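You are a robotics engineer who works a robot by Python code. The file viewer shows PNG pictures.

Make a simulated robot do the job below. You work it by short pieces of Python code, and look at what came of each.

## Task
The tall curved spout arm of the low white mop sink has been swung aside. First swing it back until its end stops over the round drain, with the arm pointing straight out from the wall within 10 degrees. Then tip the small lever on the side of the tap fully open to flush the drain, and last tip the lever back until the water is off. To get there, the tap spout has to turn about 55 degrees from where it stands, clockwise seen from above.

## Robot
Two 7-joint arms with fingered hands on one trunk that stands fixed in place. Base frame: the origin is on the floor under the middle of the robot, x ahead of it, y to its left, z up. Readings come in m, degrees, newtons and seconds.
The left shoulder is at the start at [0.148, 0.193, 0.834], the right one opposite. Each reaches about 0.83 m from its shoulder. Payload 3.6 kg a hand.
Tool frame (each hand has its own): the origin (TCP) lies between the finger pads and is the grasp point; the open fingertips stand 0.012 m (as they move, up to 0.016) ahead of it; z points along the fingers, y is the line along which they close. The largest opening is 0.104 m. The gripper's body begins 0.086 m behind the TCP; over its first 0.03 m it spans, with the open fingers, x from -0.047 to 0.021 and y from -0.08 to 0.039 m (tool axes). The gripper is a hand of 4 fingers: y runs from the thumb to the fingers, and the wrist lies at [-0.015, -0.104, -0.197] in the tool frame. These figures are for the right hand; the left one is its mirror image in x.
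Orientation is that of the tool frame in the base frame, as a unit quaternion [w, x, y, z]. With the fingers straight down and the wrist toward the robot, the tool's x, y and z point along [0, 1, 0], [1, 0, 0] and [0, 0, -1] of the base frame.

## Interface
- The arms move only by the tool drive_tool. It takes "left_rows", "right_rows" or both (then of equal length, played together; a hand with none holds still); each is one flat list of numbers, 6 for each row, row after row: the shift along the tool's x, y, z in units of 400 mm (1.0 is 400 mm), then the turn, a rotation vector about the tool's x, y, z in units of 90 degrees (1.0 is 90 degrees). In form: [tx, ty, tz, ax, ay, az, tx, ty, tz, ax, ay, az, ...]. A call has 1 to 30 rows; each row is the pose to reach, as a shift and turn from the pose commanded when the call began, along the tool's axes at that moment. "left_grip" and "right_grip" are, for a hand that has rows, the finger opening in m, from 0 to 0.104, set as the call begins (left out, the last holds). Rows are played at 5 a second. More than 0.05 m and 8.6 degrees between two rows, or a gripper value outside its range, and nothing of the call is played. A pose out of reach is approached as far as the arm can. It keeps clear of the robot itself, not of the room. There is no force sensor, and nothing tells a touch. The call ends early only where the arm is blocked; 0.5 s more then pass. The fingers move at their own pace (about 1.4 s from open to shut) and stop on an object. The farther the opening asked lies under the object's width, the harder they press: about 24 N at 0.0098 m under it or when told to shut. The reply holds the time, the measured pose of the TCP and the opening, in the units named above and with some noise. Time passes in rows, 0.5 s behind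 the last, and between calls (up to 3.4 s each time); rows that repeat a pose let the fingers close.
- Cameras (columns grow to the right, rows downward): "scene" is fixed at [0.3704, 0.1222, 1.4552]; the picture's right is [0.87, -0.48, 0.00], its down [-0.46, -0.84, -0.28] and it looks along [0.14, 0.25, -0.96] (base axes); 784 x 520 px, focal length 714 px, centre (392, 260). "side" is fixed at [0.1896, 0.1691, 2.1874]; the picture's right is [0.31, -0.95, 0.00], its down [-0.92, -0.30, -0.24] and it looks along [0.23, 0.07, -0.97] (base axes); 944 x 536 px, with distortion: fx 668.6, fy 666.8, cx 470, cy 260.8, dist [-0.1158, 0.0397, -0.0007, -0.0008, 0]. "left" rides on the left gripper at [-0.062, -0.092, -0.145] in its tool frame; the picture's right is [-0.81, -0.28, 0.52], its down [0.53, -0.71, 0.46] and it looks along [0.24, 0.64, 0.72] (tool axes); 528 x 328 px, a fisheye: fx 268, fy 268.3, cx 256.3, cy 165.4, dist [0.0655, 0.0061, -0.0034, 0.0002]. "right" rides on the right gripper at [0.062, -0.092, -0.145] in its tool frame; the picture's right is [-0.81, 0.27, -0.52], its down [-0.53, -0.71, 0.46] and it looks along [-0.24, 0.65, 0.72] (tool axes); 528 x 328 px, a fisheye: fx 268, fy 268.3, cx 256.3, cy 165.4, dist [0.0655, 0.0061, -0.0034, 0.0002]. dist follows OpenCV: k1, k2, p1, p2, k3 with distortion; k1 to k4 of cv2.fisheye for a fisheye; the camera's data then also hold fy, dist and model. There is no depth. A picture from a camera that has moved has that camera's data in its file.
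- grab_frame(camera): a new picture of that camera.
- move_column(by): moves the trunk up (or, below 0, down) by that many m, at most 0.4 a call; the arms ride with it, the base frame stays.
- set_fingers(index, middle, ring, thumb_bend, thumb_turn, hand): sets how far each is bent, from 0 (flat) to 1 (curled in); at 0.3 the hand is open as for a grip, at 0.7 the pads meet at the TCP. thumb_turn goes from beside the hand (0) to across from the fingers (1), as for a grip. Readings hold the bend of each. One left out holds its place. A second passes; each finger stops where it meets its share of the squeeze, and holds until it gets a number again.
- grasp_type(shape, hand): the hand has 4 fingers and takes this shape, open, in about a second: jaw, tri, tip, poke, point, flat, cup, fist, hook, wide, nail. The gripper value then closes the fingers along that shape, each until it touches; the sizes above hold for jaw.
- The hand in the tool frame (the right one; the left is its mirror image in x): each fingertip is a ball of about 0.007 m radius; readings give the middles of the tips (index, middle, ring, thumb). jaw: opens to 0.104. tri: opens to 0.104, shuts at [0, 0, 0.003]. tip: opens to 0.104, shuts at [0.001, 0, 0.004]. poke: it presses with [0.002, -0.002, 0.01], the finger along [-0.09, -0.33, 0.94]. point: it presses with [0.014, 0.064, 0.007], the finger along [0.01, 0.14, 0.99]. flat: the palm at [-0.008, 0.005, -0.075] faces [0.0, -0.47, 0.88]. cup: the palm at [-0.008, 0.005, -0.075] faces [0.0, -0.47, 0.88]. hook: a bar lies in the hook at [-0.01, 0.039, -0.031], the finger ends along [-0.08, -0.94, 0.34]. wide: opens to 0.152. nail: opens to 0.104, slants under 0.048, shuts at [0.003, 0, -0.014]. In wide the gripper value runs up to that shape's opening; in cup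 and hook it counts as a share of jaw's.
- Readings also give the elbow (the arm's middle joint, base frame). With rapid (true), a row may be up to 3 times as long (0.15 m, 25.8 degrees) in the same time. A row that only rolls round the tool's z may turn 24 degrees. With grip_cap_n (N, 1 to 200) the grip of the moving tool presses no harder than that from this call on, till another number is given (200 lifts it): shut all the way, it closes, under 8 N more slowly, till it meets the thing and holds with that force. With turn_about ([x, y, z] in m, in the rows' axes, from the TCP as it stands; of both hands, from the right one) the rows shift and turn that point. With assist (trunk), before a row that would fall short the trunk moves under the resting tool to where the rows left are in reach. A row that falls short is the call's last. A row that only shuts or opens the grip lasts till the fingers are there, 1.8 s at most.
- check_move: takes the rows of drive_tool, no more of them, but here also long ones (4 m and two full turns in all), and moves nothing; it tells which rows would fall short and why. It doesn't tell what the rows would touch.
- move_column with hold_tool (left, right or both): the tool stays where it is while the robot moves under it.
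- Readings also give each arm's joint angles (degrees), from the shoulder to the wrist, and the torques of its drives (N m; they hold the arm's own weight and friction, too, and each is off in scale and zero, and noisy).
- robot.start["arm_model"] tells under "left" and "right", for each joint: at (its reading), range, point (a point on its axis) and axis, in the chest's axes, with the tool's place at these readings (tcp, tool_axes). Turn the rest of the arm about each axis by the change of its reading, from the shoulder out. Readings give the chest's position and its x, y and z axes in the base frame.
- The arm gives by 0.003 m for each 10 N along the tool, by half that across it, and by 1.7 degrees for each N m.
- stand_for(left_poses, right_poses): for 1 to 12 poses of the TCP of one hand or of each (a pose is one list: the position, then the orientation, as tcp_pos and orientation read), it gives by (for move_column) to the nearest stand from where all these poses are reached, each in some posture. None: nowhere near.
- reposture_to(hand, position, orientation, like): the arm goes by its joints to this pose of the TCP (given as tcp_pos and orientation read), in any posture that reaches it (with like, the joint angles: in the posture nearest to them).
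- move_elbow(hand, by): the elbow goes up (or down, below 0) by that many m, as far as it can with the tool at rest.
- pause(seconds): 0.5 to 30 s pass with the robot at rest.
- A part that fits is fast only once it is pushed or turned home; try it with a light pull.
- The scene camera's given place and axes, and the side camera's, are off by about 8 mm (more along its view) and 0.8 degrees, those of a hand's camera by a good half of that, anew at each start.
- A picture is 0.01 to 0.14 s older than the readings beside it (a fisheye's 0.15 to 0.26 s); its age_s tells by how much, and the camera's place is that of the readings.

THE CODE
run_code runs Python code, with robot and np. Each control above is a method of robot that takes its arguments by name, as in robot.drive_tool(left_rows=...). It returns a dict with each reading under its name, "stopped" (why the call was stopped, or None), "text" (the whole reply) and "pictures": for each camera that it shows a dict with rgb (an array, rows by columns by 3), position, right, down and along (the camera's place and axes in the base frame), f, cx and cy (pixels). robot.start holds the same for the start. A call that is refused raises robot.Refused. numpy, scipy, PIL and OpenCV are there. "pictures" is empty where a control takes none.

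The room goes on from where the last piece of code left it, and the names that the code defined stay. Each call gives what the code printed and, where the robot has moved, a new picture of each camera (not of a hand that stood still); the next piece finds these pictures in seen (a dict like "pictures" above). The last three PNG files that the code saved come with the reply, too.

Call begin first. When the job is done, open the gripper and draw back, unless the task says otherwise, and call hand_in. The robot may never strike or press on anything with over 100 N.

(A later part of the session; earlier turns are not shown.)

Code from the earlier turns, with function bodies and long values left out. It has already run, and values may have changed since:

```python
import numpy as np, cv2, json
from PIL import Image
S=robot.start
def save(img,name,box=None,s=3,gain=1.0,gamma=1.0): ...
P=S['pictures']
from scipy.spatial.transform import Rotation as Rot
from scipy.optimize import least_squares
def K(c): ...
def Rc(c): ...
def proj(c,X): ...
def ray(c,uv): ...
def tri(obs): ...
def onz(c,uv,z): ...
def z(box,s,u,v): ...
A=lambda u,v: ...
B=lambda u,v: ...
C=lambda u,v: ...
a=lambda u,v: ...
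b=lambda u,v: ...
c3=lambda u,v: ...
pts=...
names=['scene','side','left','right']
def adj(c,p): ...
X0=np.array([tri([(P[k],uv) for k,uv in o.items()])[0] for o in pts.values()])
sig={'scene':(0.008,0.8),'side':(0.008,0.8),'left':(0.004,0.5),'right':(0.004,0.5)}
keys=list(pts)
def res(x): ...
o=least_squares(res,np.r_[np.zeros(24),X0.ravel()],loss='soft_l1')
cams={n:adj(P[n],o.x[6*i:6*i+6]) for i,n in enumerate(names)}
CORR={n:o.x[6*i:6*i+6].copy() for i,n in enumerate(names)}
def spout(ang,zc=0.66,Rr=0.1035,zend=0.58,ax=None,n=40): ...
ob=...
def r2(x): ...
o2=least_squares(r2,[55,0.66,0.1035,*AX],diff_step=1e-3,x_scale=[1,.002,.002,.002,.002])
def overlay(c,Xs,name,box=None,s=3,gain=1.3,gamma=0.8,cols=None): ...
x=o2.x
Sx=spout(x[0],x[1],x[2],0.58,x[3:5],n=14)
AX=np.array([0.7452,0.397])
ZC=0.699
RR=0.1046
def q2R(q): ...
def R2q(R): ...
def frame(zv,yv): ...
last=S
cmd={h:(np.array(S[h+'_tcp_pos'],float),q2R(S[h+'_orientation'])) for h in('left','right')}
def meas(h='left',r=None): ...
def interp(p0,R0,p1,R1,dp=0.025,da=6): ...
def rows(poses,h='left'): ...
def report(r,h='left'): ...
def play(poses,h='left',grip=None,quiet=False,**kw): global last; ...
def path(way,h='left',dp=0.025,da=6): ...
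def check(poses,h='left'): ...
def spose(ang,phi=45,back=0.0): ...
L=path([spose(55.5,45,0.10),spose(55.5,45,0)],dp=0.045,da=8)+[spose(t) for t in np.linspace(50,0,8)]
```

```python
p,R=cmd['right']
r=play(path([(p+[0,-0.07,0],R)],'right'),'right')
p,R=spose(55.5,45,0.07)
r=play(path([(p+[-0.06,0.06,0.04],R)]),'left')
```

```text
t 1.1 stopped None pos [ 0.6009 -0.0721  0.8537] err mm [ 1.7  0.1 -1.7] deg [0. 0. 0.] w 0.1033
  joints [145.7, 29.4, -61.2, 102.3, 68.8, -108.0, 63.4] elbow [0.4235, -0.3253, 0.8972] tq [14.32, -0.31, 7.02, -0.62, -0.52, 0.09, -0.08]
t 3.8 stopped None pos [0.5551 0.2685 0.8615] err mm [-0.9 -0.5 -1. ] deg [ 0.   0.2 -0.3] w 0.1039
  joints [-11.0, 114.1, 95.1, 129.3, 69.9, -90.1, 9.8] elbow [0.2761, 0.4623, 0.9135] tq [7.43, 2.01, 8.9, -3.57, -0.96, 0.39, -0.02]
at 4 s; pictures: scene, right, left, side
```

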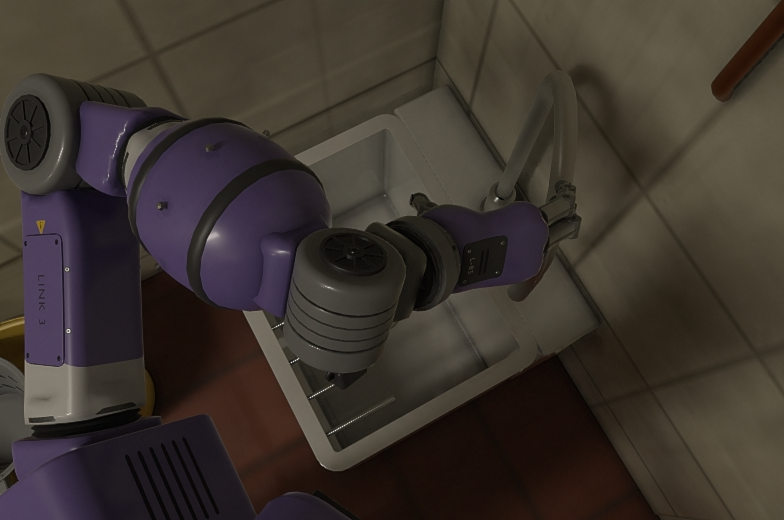

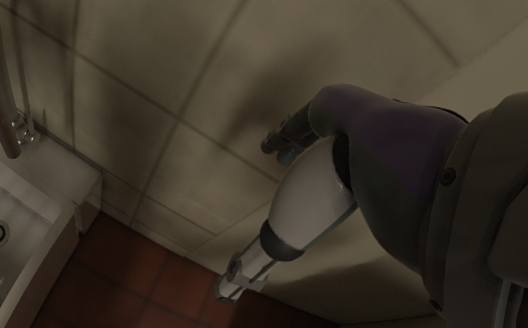

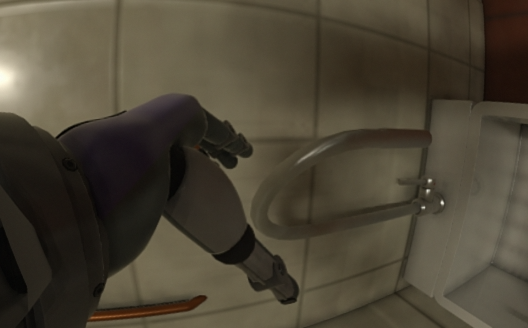

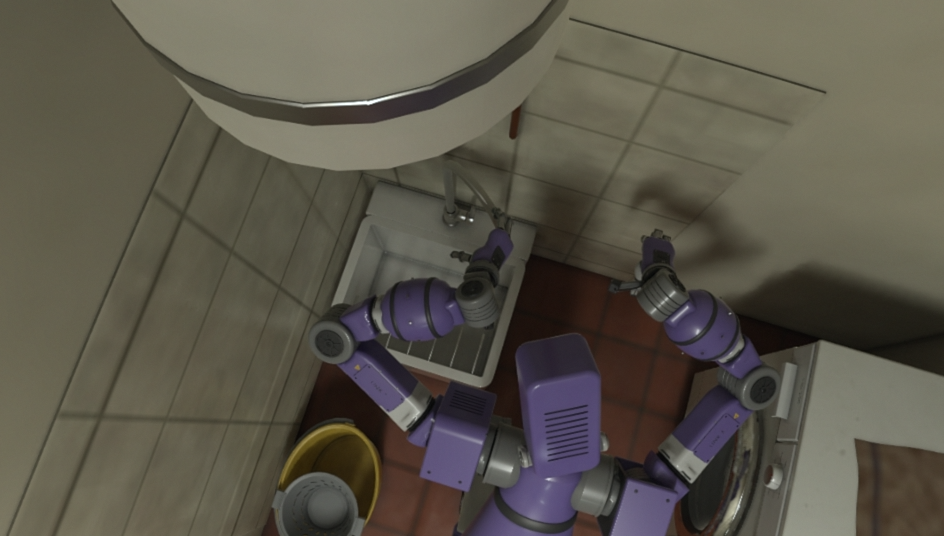

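```python
def fix(name,c):
    if name in('scene','side'): return adj(c,CORR[name])
    T=Rc(c).T@Rc(P[name])
    return adj(c,np.r_[T@CORR[name][:3],T@CORR[name][3:]])
V1={k:fix(k,v) for k,v in seen.items()}
Sx=spout(55.5,ZC,RR,0.58,AX,n=14)
lev=np.array([[0.7514,0.3335,0.4681],[0.7464,0.3952,0.4053],[0.7987,0.1486,0.3109],[0.7957,0.6433,0.3111],[0.661,0.6187,0.3109],[0.6646,0.1806,0.3117]])
overlay(V1['left'],[Sx,lev],'a.png',(200,60,528,328),4,1.5)
save(V1['left']['rgb'],'b.png',(385,160,465,230),10,1.6,0.8)
save(V1['right']['rgb'],'c.png',(0,90,80,170),10,1.8,0.8)
```

```text
at 4 s; pictures: a.png, b.png, c.png
```

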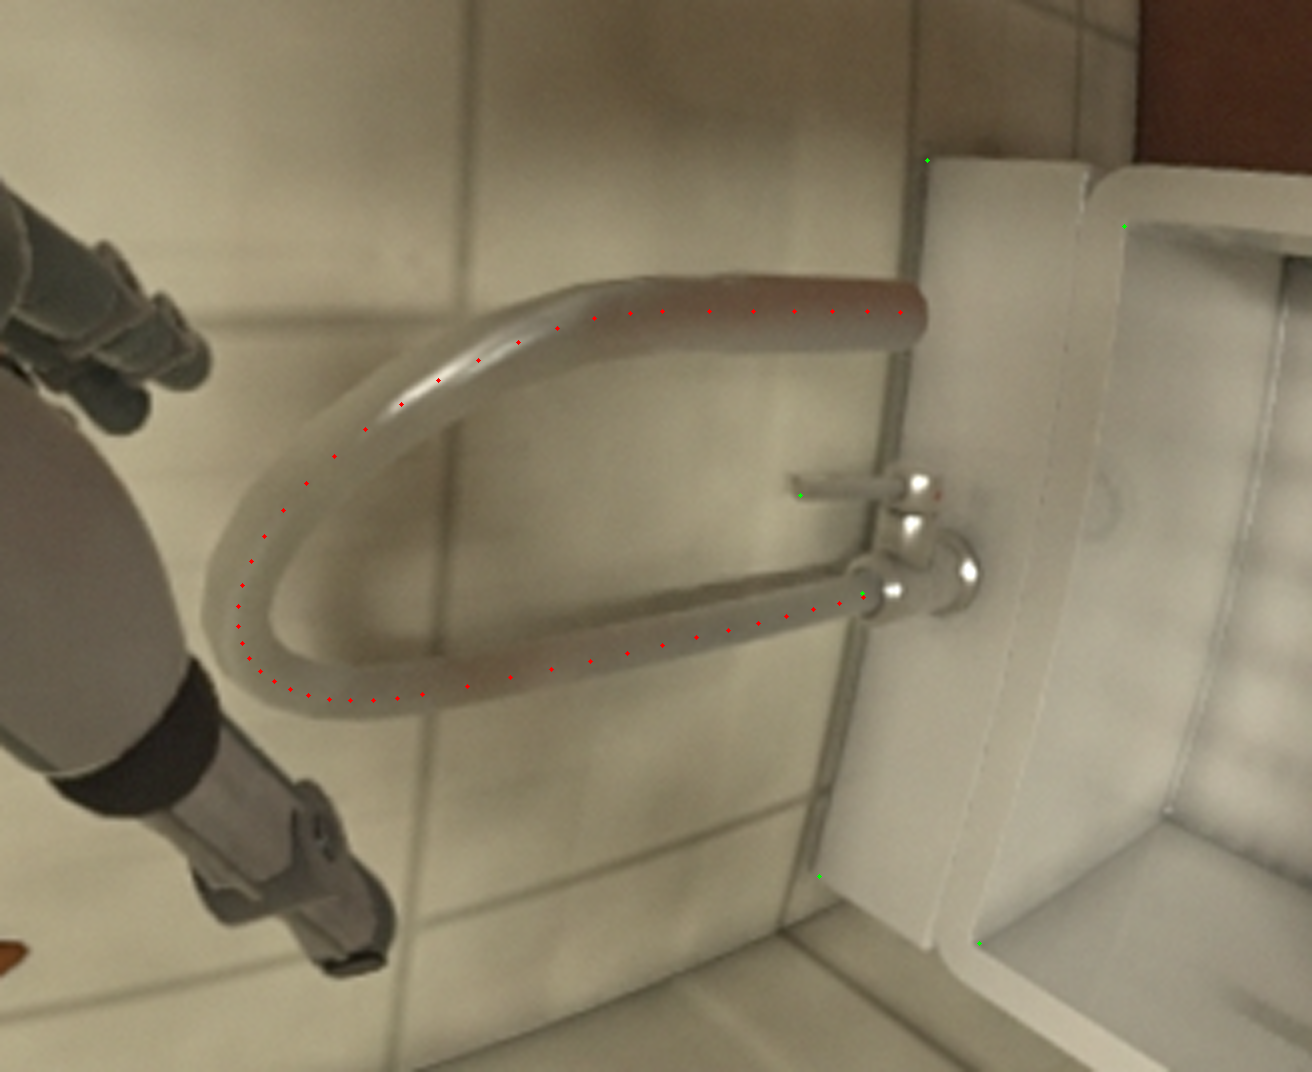

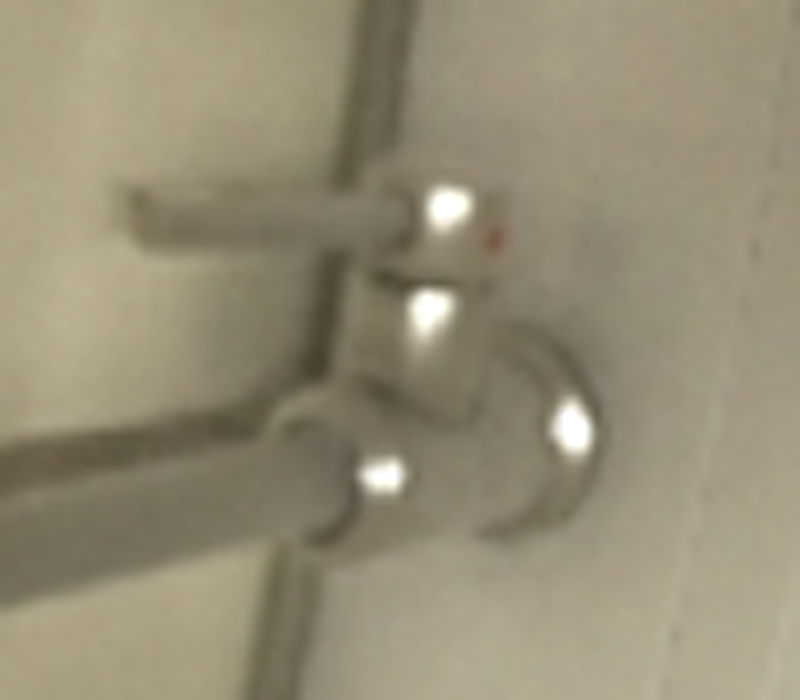

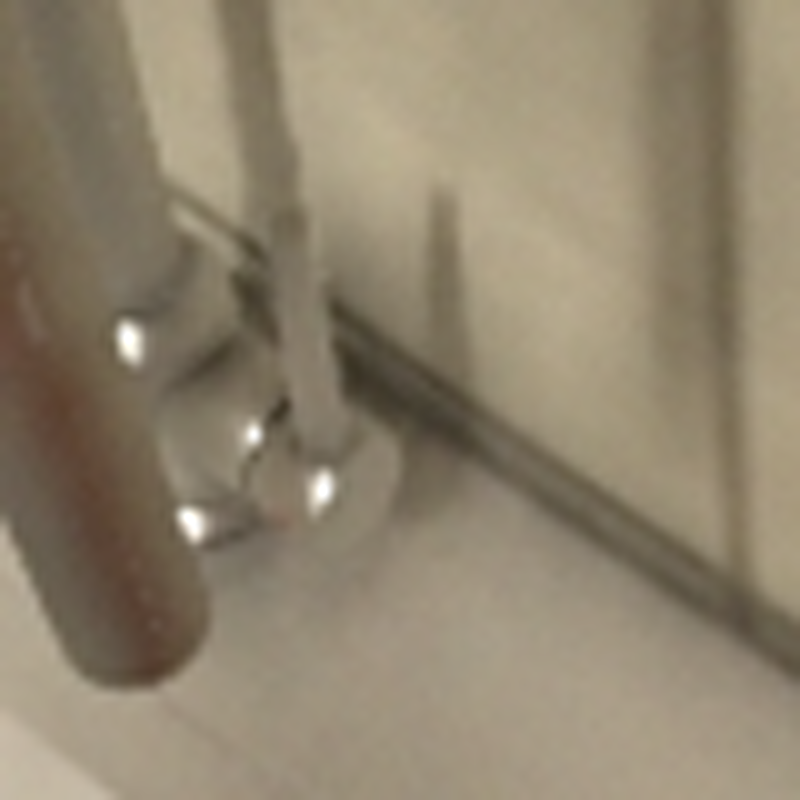

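```python
r=play(path([spose(55.5,45,0.05)])+[spose(55.5,45,b_) for b_ in np.linspace(0.04,-0.002,5)],'left',grip=0.08)
```

```text
t 6.0 stopped None pos [0.6434 0.2505 0.7711] err mm [-1.5 -0.5 -0.4] deg [-0.2  0.2 -0.2] w 0.0791
  joints [-25.2, 121.1, 85.9, 120.7, 51.4, -77.2, 15.4] elbow [0.3256, 0.4465, 0.8854] tq [9.79, 0.5, 10.45, -1.79, -1.12, 0.3, 0.09]
at 6 s; pictures: scene, left, side
```

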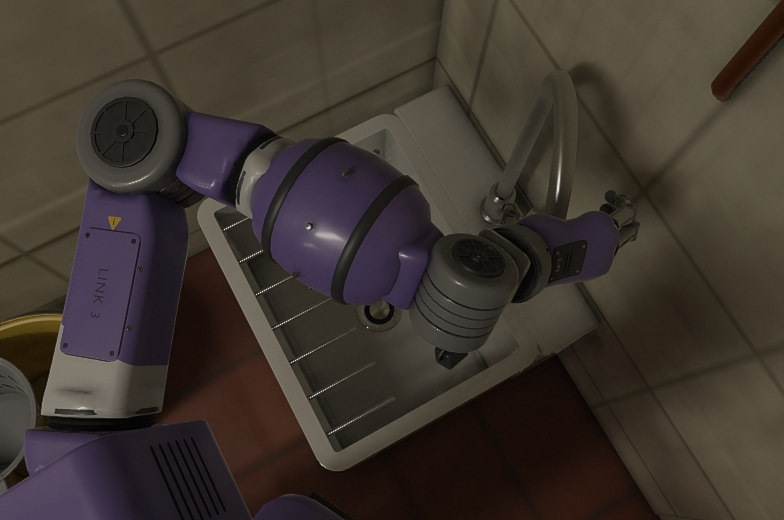

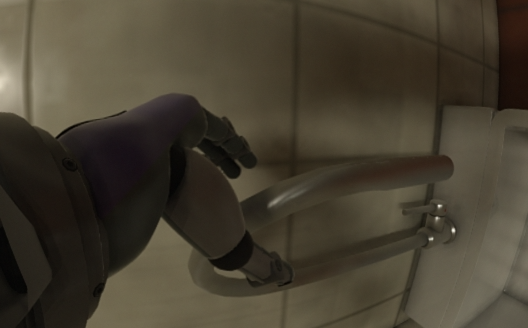

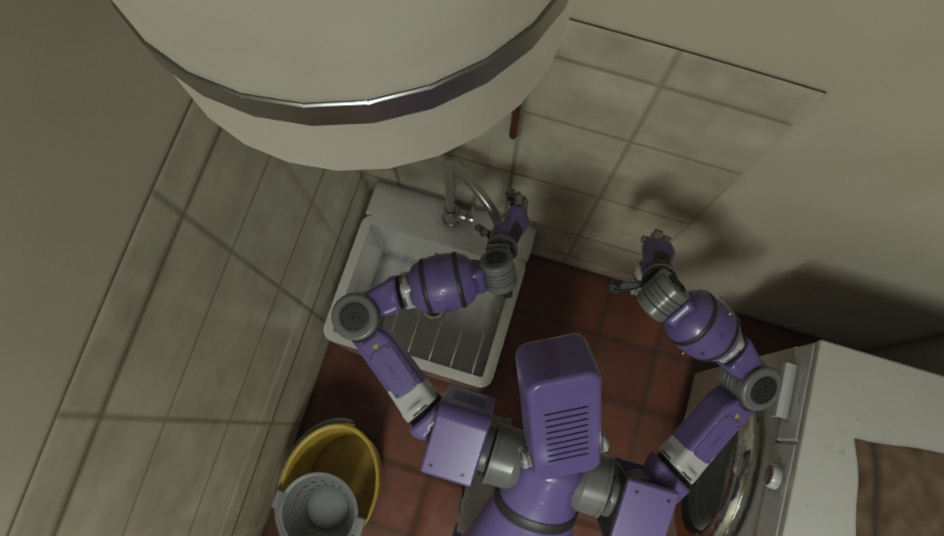

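```python
V2={k:fix(k,v) for k,v in seen.items()}
r=play([spose(55.5,45,-0.004)]*6,'left',grip=0.015,grip_cap_n=10)
print(r['left_fingertips'],r['left_bend'])
c=fix('left',r['pictures']['left']);p,R=meas()
overlay(c,[Sx,p+np.array(r['left_fingertips'])@R.T,[p]],'a.png',(150,80,480,310),4,1.8)
```

```text
t 7.6 stopped None pos [0.6447 0.2517 0.7688] err mm [-1.  -0.5 -1.3] deg [-0.1  0.3 -0.3] w 0.0201
  joints [-25.4, 121.0, 85.7, 120.4, 51.2, -76.7, 15.2] elbow [0.3235, 0.4454, 0.8889] tq [10.21, 1.08, 11.4, -1.45, -1.08, 0.64, 0.06]
[[-0.0058, 0.0124, 0.0029], [0.0103, 0.0131, 0.0034], [0.0281, 0.0151, 0.0007], [0.0, -0.0159, 0.0015]] [0.68, 0.66, 0.64, 0.61, 1.0]
Traceback (most recent call last):
  File "code10", line 5, in <module>
    c=fix('left',r['pictures']['left']);p,R=meas()
                 ~~~~~~~~~~~~~^^^^^^^^
KeyError: 'left'
at 8 s; pictures: scene, left, side
```

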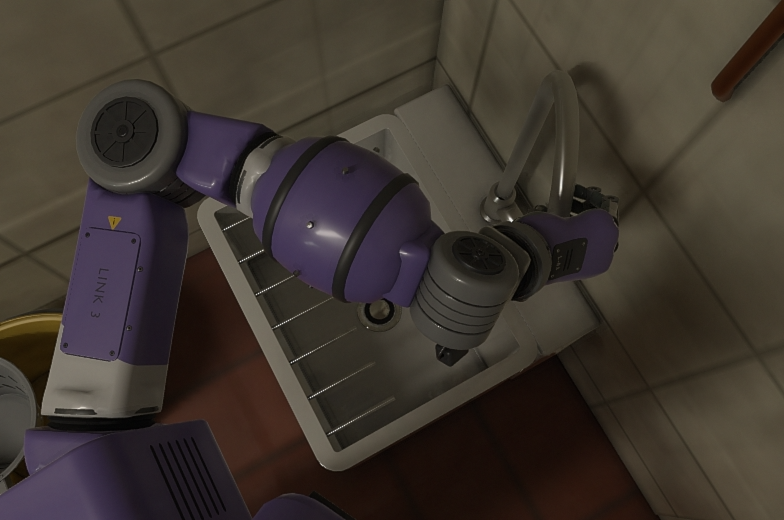

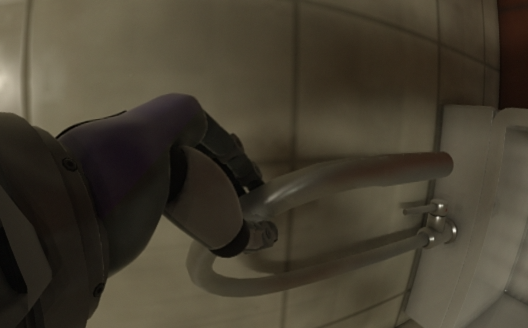

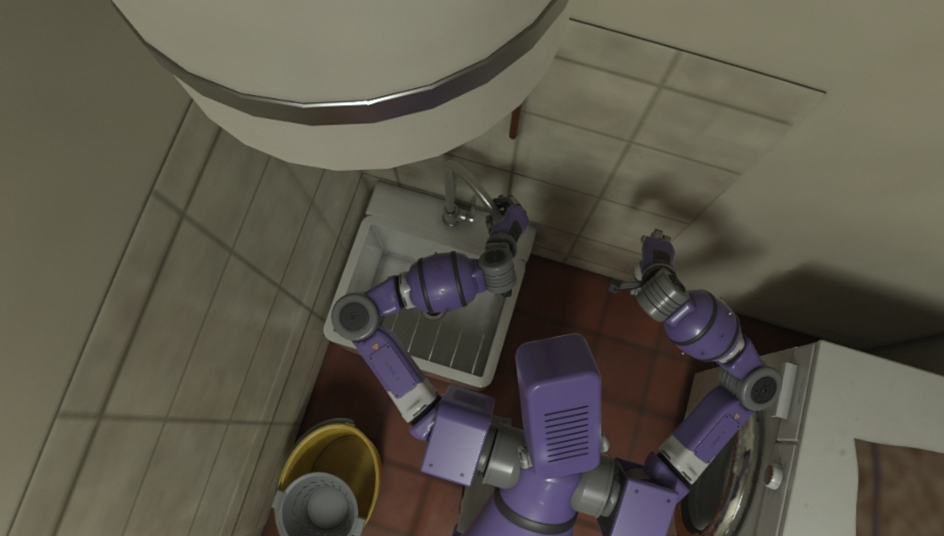

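```python
r=play([spose(t,45,-0.004) for t in np.linspace(54,30,13)],'left')
print(r['left_fingertips'],r['left_bend'])
```

```text
t 10.7 stopped None pos [0.5911 0.3091 0.7688] err mm [-1.9 -0.  -1.3] deg [ 0.1 -0.   0. ] w 0.0138
  joints [-22.0, 94.9, 85.5, 126.1, 75.1, -52.9, -27.2] elbow [0.2025, 0.5006, 0.8477] tq [6.69, 2.34, 10.4, -1.73, -0.49, 0.46, 0.09]
[[-0.0061, 0.0115, 0.0041], [0.011, 0.0126, 0.0041], [0.0283, 0.0137, 0.0007], [0.0001, -0.0178, 0.0038]] [0.66, 0.66, 0.65, 0.63, 1.0]
at 11 s; pictures: scene, left, side
```

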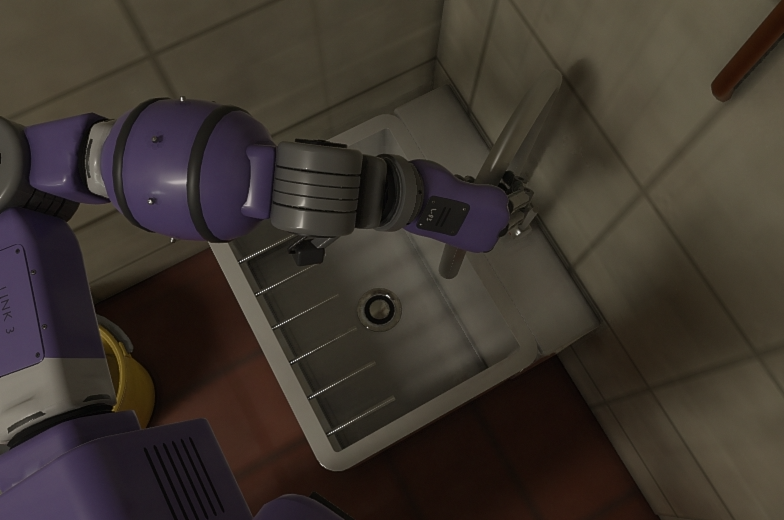

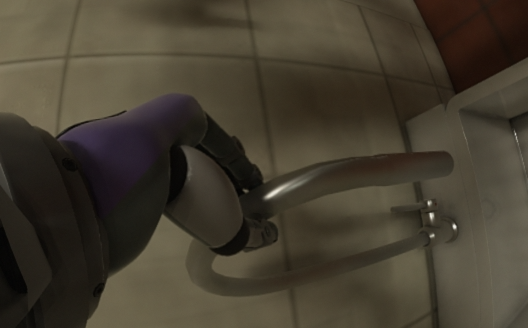

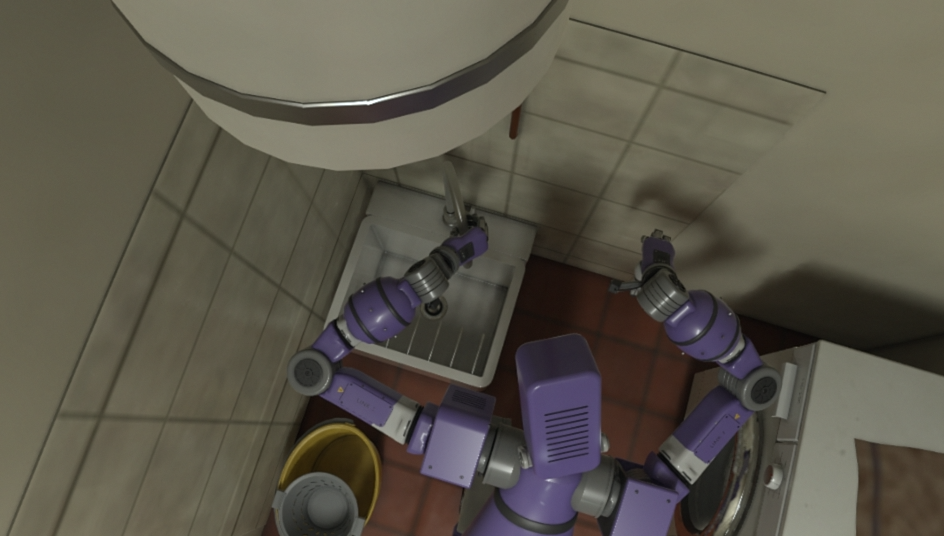

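```python
r=play([spose(t,45,-0.004) for t in np.linspace(28,0,15)],'left')
print(r['left_fingertips'],r['left_bend'])
```

```text
t 14.0 stopped None pos [0.5689 0.3977 0.7692] err mm [-0.6  0.7 -0.9] deg [-0.1 -0.3 -0. ] w 0.0105
  joints [-18.6, 87.2, 82.0, 99.1, 128.1, -63.8, -102.6] elbow [0.1604, 0.5054, 0.835] tq [5.91, 3.7, 10.95, -0.55, 0.67, 0.5, 0.01]
[[-0.0071, 0.0096, 0.0052], [0.0115, 0.0111, 0.0038], [0.0283, 0.0137, 0.0007], [0.0001, -0.0178, 0.0038]] [0.67, 0.67, 0.65, 0.64, 1.0]
at 14 s; pictures: scene, left, side
```

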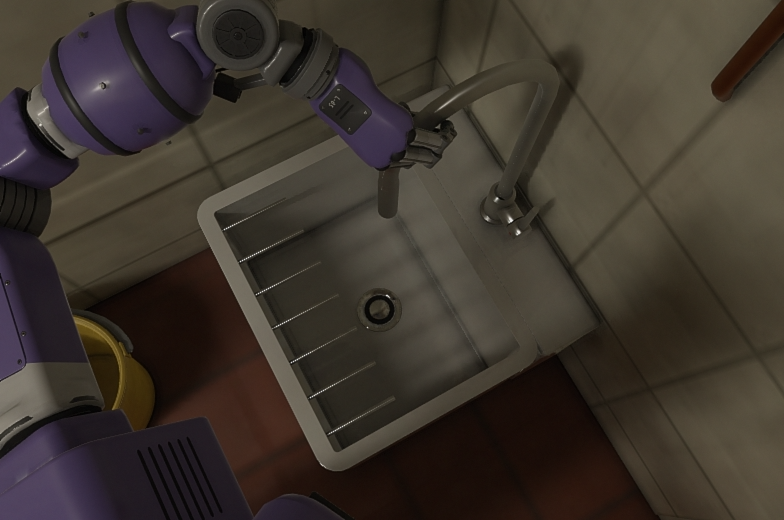

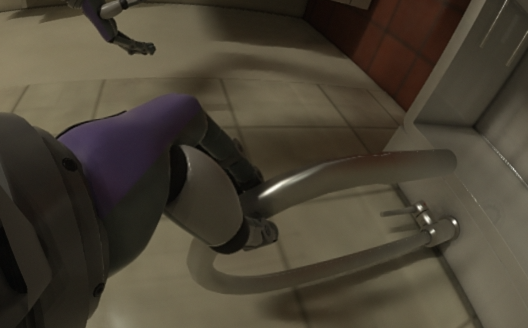

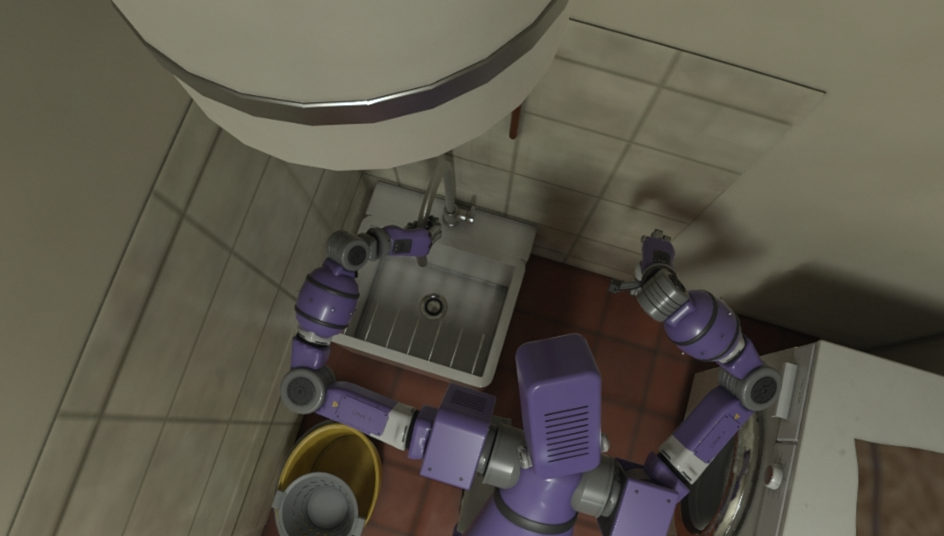

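```python
V3={k:fix(k,v) for k,v in seen.items()}
r=play([spose(0,45,-0.004)]*4,'left',grip=0.07)
r=play([spose(0,45,b_) for b_ in np.linspace(0.01,0.07,5)],'left')
def grab(n): return fix(n,robot.grab_frame(camera=n)['pictures'][n])
V4={n:grab(n) for n in('scene','side','left')}
S0=spout(0,ZC,RR,0.58,AX,n=14)
drop=np.array([[AX[0]-2*RR,AX[1],zz] for zz in np.linspace(0.02,0.58,15)])
overlay(V4['scene'],[S0,drop,spout(10,ZC,RR,0.58,AX,n=14)[-1:],spout(-10,ZC,RR,0.58,AX,n=14)[-1:]],'a.png',(330,30,600,350),3.5,1.4)
overlay(V4['left'],[S0,drop],'b.png',(200,60,528,328),4,1.5)
```

```text
t 16.2 stopped None pos [0.5666 0.398  0.7705] err mm [-2.9  1.   0.4] deg [-0.1 -0.3 -0. ] w 0.0684
  joints [-18.5, 87.0, 82.1, 99.3, 128.0, -63.9, -102.4] elbow [0.1611, 0.5051, 0.8313] tq [5.36, 3.6, 10.97, -0.32, 0.69, 0.56, 0.06]
t 17.6 stopped None pos [0.5145 0.3983 0.8233] err mm [-2.6  1.3  0.8] deg [ 0.3 -0.  -0. ] w 0.0684
  joints [-11.6, 82.4, 88.8, 104.1, 126.3, -74.9, -93.3] elbow [0.1367, 0.5052, 0.8233] tq [3.93, 4.64, 9.79, -1.03, 0.7, 0.55, 0.01]
at 18 s; pictures: scene, left, side, a.png, b.png
```

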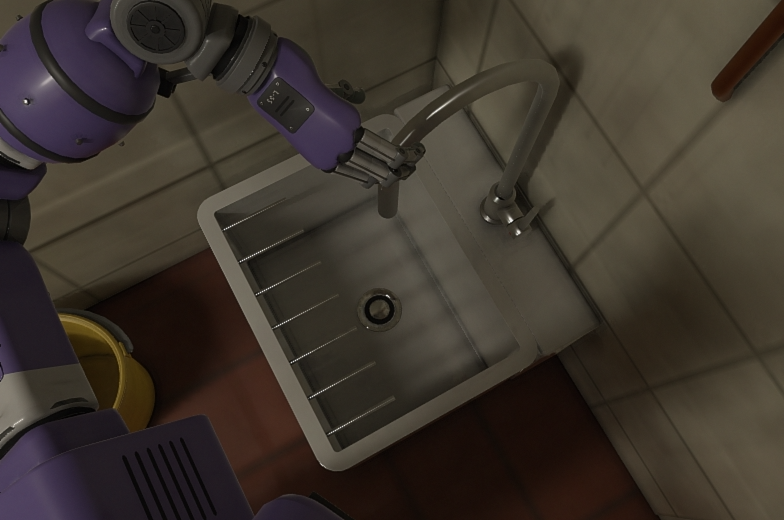

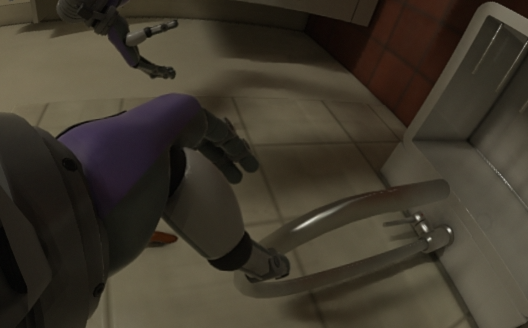

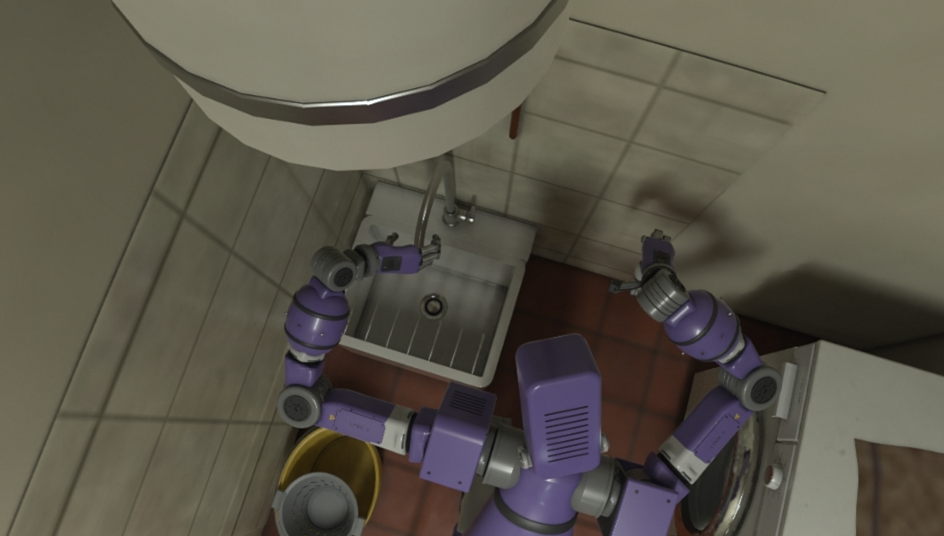

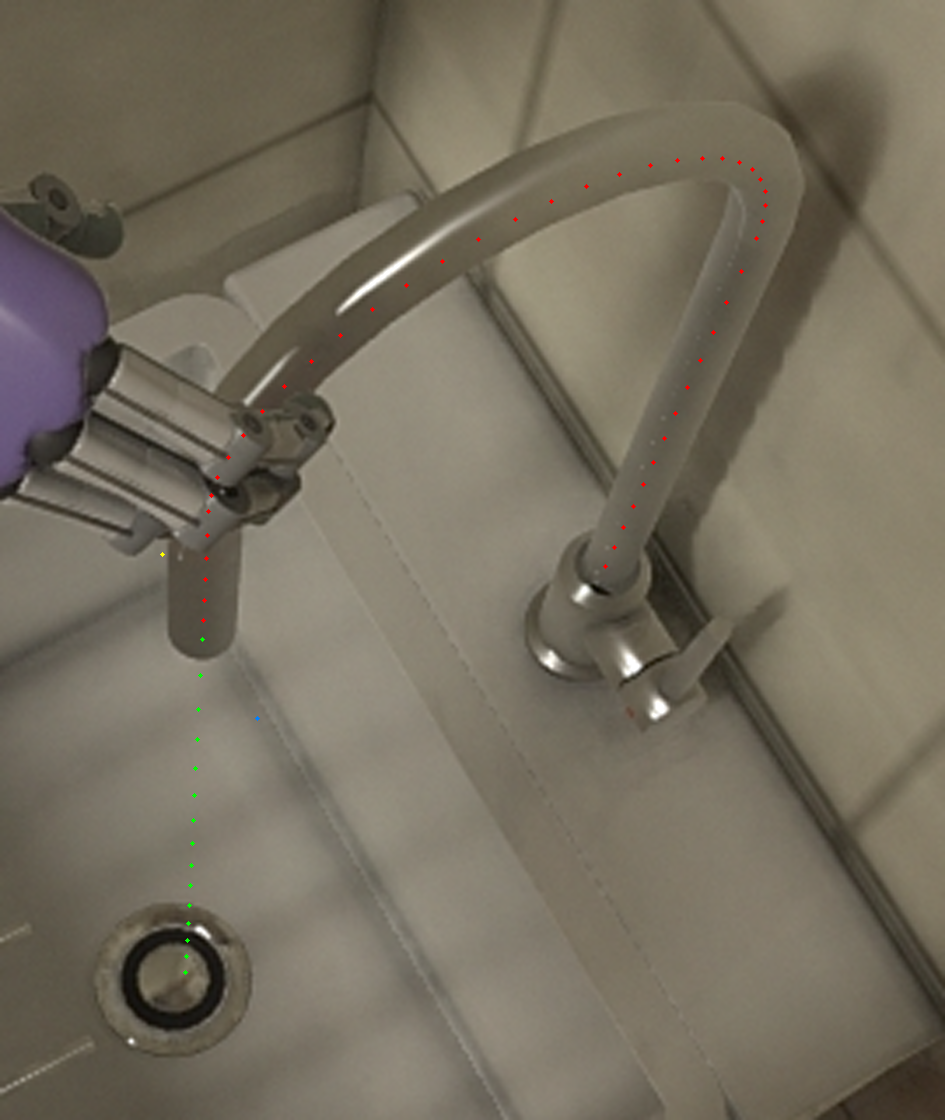

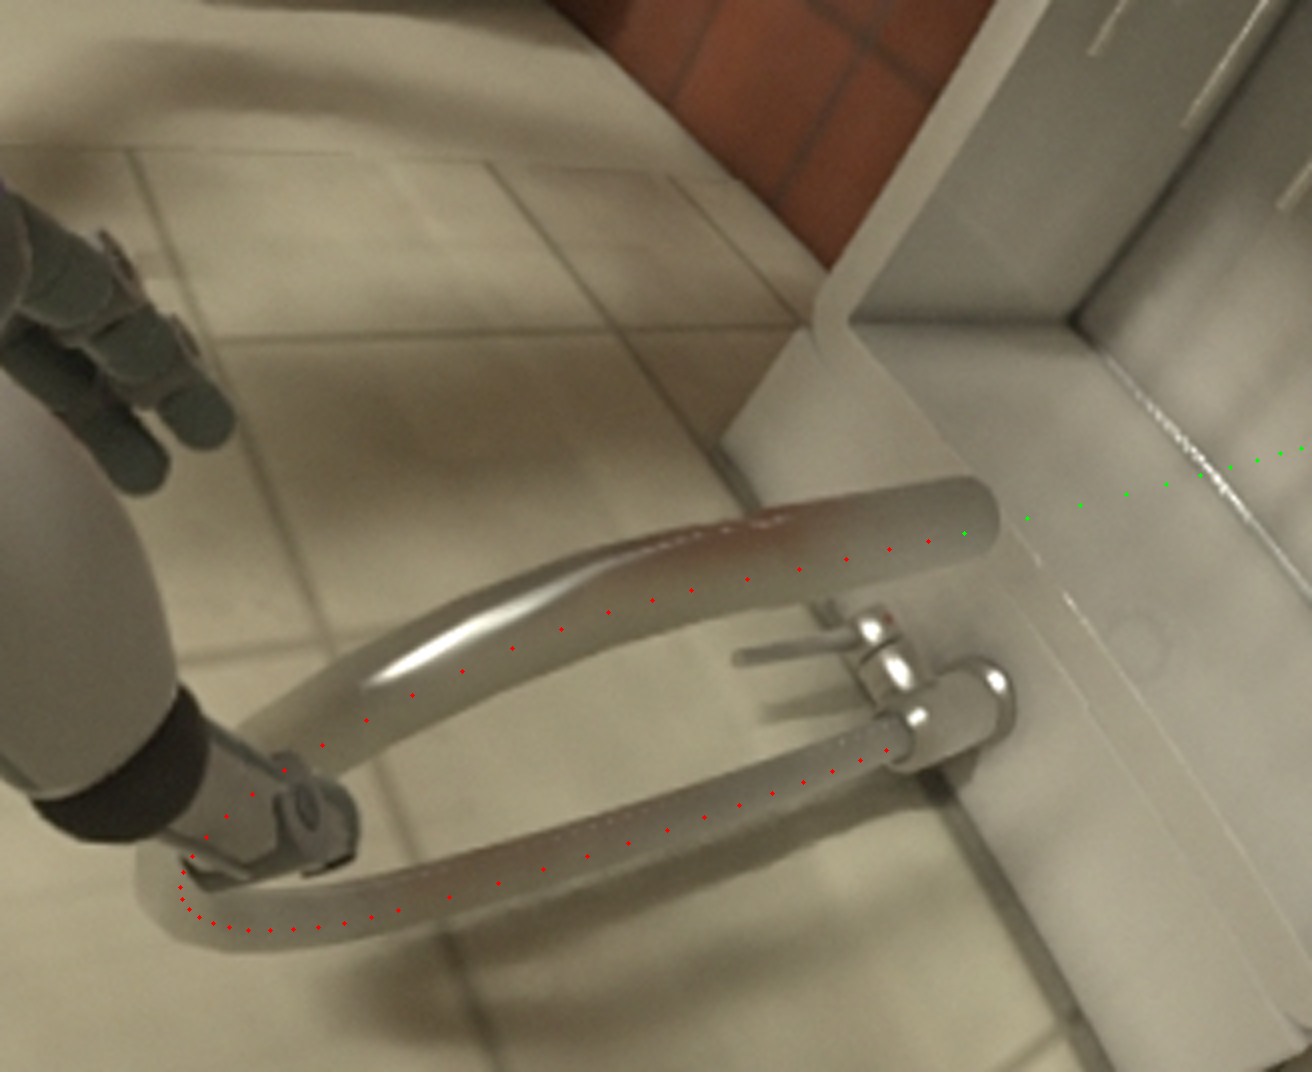

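```python
def lR(pitch=30,yaw=0):
    zv=np.array([np.cos(np.radians(pitch))*np.cos(np.radians(yaw)),np.cos(np.radians(pitch))*np.sin(np.radians(yaw)),-np.sin(np.radians(pitch))])
    return frame(zv,[-np.sin(np.radians(yaw)),np.cos(np.radians(yaw)),0])
W=[spose(0,45,0.10),([0.54,0.25,0.87],spose(40)[1]),([0.62,0.20,0.80],frame([.707,0,-.707],[.707,0,.707]))]
W2=[([0.65,0.22,0.64],lR(35))]
L=path(W+W2,dp=0.049,da=8.5);print(len(L))
check([(np.array(p),R) for p,R in W+W2])
r=play(path(W,dp=0.03,da=7),'left')
```

```text
25
every row is in reach
left fingertips at the last pose, as now bent (base frame): [[0.655, 0.262, 0.642], [0.645, 0.262, 0.628], [0.632, 0.262, 0.617], [0.651, 0.177, 0.638]]
t 21.6 stopped None pos [0.6199 0.2    0.8009] err mm [-0.1  0.   0.9] deg [ 0.  -0.1 -0. ] w 0.0685
  joints [-32.8, 109.6, 91.0, 140.5, 20.3, -71.2, 83.1] elbow [0.283, 0.4749, 0.8379] tq [7.49, 0.26, 9.58, -1.54, -1.18, 0.13, -0.01]
at 22 s; pictures: scene, left, side
```

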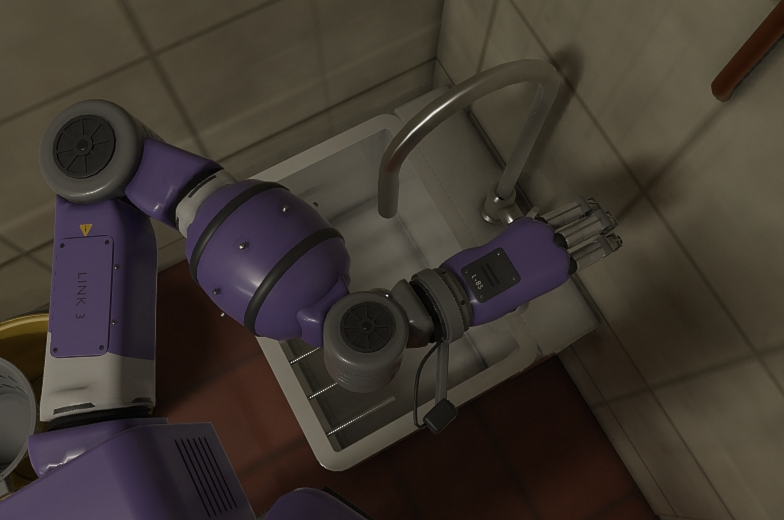

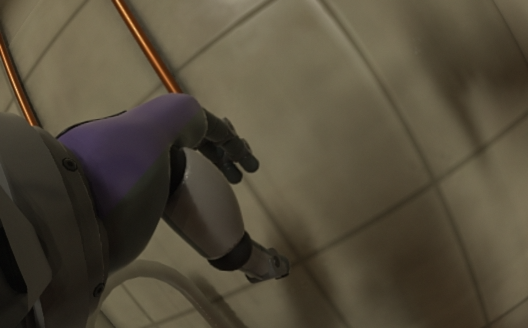

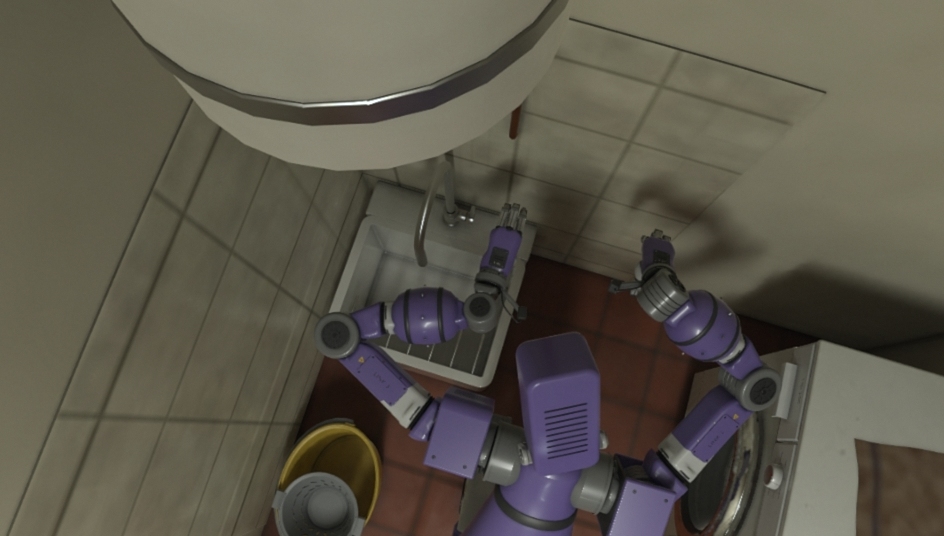

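```python
AM=S['arm_model']
def fk(q,h='left',r=None):
    r=r or last;m=AM[h];Rch=np.array(r['chest axes']).T;pch=np.array(r['chest position'])
    R=np.eye(3);t=np.zeros(3);J=[]
    for i in range(7):
        a_=np.array(m['axis'][i]);p_=np.array(m['point'][i]);J.append(R@p_+t)
        Ri=Rot.from_rotvec(a_/np.linalg.norm(a_)*np.radians(q[i]-m['at'][i])).as_matrix()
        t=R@(p_-Ri@p_)+t;R=R@Ri
    return Rch@(R@np.array(m['tcp'])+t)+pch,Rch@R@np.array(m['tool_axes']).T,np.array(J)@Rch.T+pch
print(fk(last['left_joint angles']),meas(),last['chest position'])
def ik(p,R,q0,h='left',elbow=None,w=0.002):
    lim=np.array(AM[h]['range']);q0=np.clip(np.array(q0,float),lim[:,0]+.01,lim[:,1]-.01)
    def f(q):
        pp,RR_,J=fk(q,h)
        e=np.r_[(pp-p)*100,Rot.from_matrix(RR_@R.T).as_rotvec()*30,(q-q0)*w]
        return e if elbow is None else np.r_[e,(J[3,2]-elbow)*10]
    o=least_squares(f,q0,bounds=(lim[:,0],lim[:,1]));return o.x,np.linalg.norm(o.fun[:6])
SP=spout(0,ZC,RR,0.57,AX,n=30)
def clear(q,h='left'):
    pp,R,J=fk(q,h);seg=np.array([J[3]+(J[5]-J[3])*t for t in np.linspace(0,1,15)])
    return np.min(np.linalg.norm(seg[:,None]-SP[None],axis=2))
q=np.array(last['left_joint angles'])
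for p,R in path([([0.65,0.22,0.64],lR(35)),([0.70,0.33,0.50],lR(35)),([0.75,0.335,0.45],lR(35)),([0.66,0.335,0.38],lR(35))],dp=0.05,da=15):
    q,e=ik(p,R,q);J=fk(q)[2];print(p,q.round(0),round(e,2),J[3],J[5],round(clear(q),3))
```

```text
(array([0.6184, 0.2007, 0.8   ]), array([[ 0.0022,  0.7074,  0.7069],
       [ 1.    ,  0.0012, -0.0044],
       [-0.004 ,  0.7069, -0.7074]]), array([[0.1524, 0.1252, 0.816 ],
       [0.1524, 0.1932, 0.816 ],
       [0.1833, 0.2814, 0.8216],
       [0.2824, 0.4774, 0.8399],
       [0.3399, 0.4006, 0.8517],
       [0.4051, 0.2165, 0.8657],
       [0.4596, 0.2163, 0.858 ]])) (array([0.6199, 0.2   , 0.8009]), array([[ 0.    ,  0.7061,  0.7081],
       [ 1.    ,  0.    ,  0.    ],
       [ 0.    ,  0.7081, -0.7061]])) [0.1388, 0.0006, 0.8306]
[0.6243 0.2029 0.7771] [-38. 114.  90. 141.  12. -82.  97.] 0.0 [0.3039 0.4673 0.8283] [0.4089 0.1977 0.8377] 0.219
[0.6286 0.2057 0.7543] [-44. 118.  90. 140.   8. -92. 110.] 0.0 [0.3247 0.455  0.8142] [0.4143 0.1798 0.8133] 0.205
[0.6329 0.2086 0.7314] [ -49.  122.   91.  137.    5. -100.  122.] 0.0 [0.3438 0.4407 0.7976] [0.4227 0.1622 0.7926] 0.189
[0.6371 0.2114 0.7086] [ -53.  127.   92.  134.    5. -107.  133.] 0.0 [0.3592 0.4258 0.779 ] [0.4338 0.1462 0.7753] 0.175
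[0.6414 0.2143 0.6857] [ -58.  131.   95.  130.    6. -112.  144.] 0.0 [0.37   0.4114 0.7591] [0.4473 0.1325 0.7612] 0.163
[0.6457 0.2171 0.6629] [ -57.  133.   93.  126.   12. -115.  160.] 0.0 [0.3812 0.3997 0.7591] [0.4628 0.1221 0.75  ] 0.155
[0.65 0.22 0.64] [ -59.  135.   94.  121.   17. -115.  172.] 0.27 [0.3862 0.3915 0.7508] [0.4806 0.118  0.7408] 0.148
[0.6625 0.2475 0.605 ] [ -64.  132.   93.  118.   13. -108.  172.] 0.0 [0.3702 0.4038 0.7357] [0.4922 0.1431 0.7059] 0.149
[0.675 0.275 0.57 ] [ -66.  130.   92.  112.   10. -100.  172.] 0.6 [0.3581 0.4134 0.7297] [0.5074 0.1714 0.6757] 0.143
[0.6875 0.3025 0.535 ] [-66. 129.  89. 106.  11. -92. 172.] 1.72 [0.3525 0.4187 0.7304] [0.5253 0.2008 0.6502] 0.131
[0.7  0.33 0.5 ] [-66. 128.  86.  98.  11. -83. 172.] 2.8 [0.351  0.4197 0.7294] [0.5434 0.2303 0.625 ] 0.114
[0.725  0.3325 0.475 ] [-66. 133.  84.  88.  12. -78. 172.] 3.22 [0.367  0.4013 0.7217] [0.5712 0.2332 0.6041] 0.104
[0.75  0.335 0.45 ] [-66. 138.  82.  77.  14. -72. 172.] 3.62 [0.3837 0.3784 0.7137] [0.5991 0.236  0.5829] 0.1
[0.72   0.335  0.4267] [-66. 136.  80.  82.  15. -73. 172.] 5.57 [0.3751 0.3898 0.716 ] [0.5798 0.2402 0.5763] 0.101
[0.69   0.335  0.4033] [-66. 133.  78.  86.  16. -73. 172.] 7.52 [0.3665 0.4001 0.7183] [0.5607 0.2454 0.5694] 0.103
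[0.66  0.335 0.38 ] [-66. 131.  75.  89.  17. -73. 172.] 9.47 [0.358  0.4097 0.7206] [0.5417 0.2516 0.5624] 0.107
at 22 s; pictures: none, as the robot has not moved
```

```python
rng=np.random.default_rng(0)
lim=np.array(AM['left']['range'])
def margin(q): return np.min(np.minimum(q-lim[:,0],lim[:,1]-q))
def sols(p,R,n=25):
    out=[]
    for i in range(n):
        q,e=ik(np.array(p),R,rng.uniform(lim[:,0],lim[:,1]),w=1e-4)
        if e<0.05: out.append(q)
    out.sort(key=lambda q:-fk(q)[2][3,2])
    return out
for q in sols([0.75,0.335,0.45],lR(35),30):
    J=fk(q)[2];print(q.round(0),J[3],round(clear(q),3),round(margin(q)))
print()
def oR(pitch,yaw,roll): return lR(pitch,yaw)@Rot.from_euler('z',roll,degrees=True).as_matrix()
print(oR(45,0,-90))
q0=np.array(last['left_joint angles'])
for o_ in[(20,0,0),(10,0,0),(30,0,-30),(30,10,-45),(40,30,-90),(55,40,-90),(55,40,-60),(30,45,-150),(20,45,-180)]:
    q,e=ik(np.array([0.75,0.335,0.45]),oR(*o_),q0);J=fk(q)[2];print(o_,q.round(0),round(e,2),J[3],J[5],round(clear(q),3))
```

```text
[ 136.  -17.  147.   78.   56.  -29. -102.] [0.4542 0.1148 0.7846] 0.173 0
[ -50.  147.   45.   78.   23.  -68. -159.] [0.4212 0.3458 0.7639] 0.109 0
[ -50.  147.   45.   78. -157.   68.   21.] [0.4212 0.3458 0.7638] 0.109 0
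[ -57.  142.   59.   78. -164.   71.   13.] [0.404  0.3633 0.7387] 0.107 0
[ 123.   38. -121.   78. -164.   71.   13.] [0.404  0.3633 0.7386] 0.107 0
[ 123.   38. -121.   78. -164.   71.   13.] [0.404  0.3633 0.7386] 0.107 0
[ 118.   40. -111.   78.   12.  -72. -172.] [0.3919 0.3713 0.7204] 0.107 0
[ 118.   40. -111.   78.   12.  -72. -172.] [0.3919 0.3713 0.7204] 0.107 0
[ 99.  41. -80.  78.  -2. -73. 172.] [0.356  0.376  0.6631] 0.116 0
[ 83.  35. -51.  78. -15. -71. 156.] [0.3246 0.3541 0.6093] 0.131 16
[ 82.  35. -50.  78. -15. -71. 156.] [0.3229 0.352  0.6064] 0.132 16
[ 82.  34. -48.  78. 164.  71. -25.] [0.3217 0.3503 0.6041] 0.133 0
[ 79. -23.  44.  78. 124.  28. -92.] [0.3282 0.0899 0.578 ] 0.173 0
[ 79. -22.  42.  78. -56. -29.  90.] [0.3262 0.093  0.5752] 0.173 1
[ 73.  25. -28.  78. 154.  66. -38.] [0.3023 0.3114 0.5675] 0.148 10
[ 71.  21. -23.  78. -30. -64. 138.] [0.2979 0.2963 0.5583] 0.153 34
[ 72. -12.  24.  78. -52. -40. 103.] [0.3051 0.1391 0.5477] 0.173 11
[ 68.  12.  -9.  78. 143.  58. -52.] [0.2914 0.2532 0.5416] 0.164 21

[[-0.     -0.7071  0.7071]
 [-1.      0.      0.    ]
 [-0.     -0.7071 -0.7071]]
(20, 0, 0) [-66. 137.  85.  78.   9. -71. 172.] 10.06 [0.3804 0.3839 0.7167] [0.6031 0.2418 0.5983] 0.095
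(10, 0, 0) [-66. 137.  87.  79.   5. -71. 172.] 14.37 [0.379  0.3865 0.7184] [0.6049 0.2425 0.6088] 0.094
(30, 0, -30) [-66. 141.  95.  64.  36. -66. 172.] 7.31 [0.3939 0.3663 0.7161] [0.6525 0.2701 0.6287] 0.078
(30, 10, -45) [-66. 147. 104.  48.  47. -68. 172.] 9.56 [0.4103 0.3394 0.7143] [0.6888 0.2964 0.6481] 0.076
(40, 30, -90) [ -60.  145.   91.   53.   73.  -66. -127.] 0.01 [0.4142 0.3459 0.7362] [0.6847 0.28   0.6568] 0.079
(55, 40, -90) [-57. 147.  90.  44. -91.  74.  51.] 3.12 [0.4215 0.3387 0.7478] [0.7007 0.3102 0.6769] 0.071
(55, 40, -60) [ -58.  147.   90.   52. -106.   84.   35.] 5.44 [0.4207 0.3387 0.7447] [0.6931 0.2729 0.6723] 0.084
(30, 45, -150) [-37. 143.  33.  79.  11. -23.  29.] 0.0 [0.4125 0.368  0.8192] [0.5936 0.2959 0.6051] 0.073
(20, 45, -180) [-58. 136.  56.  81. -26. -50.  59.] 0.0 [0.3802 0.394  0.7383] [0.5487 0.2814 0.5316] 0.089
at 22 s; pictures: none, as the robot has not moved
```

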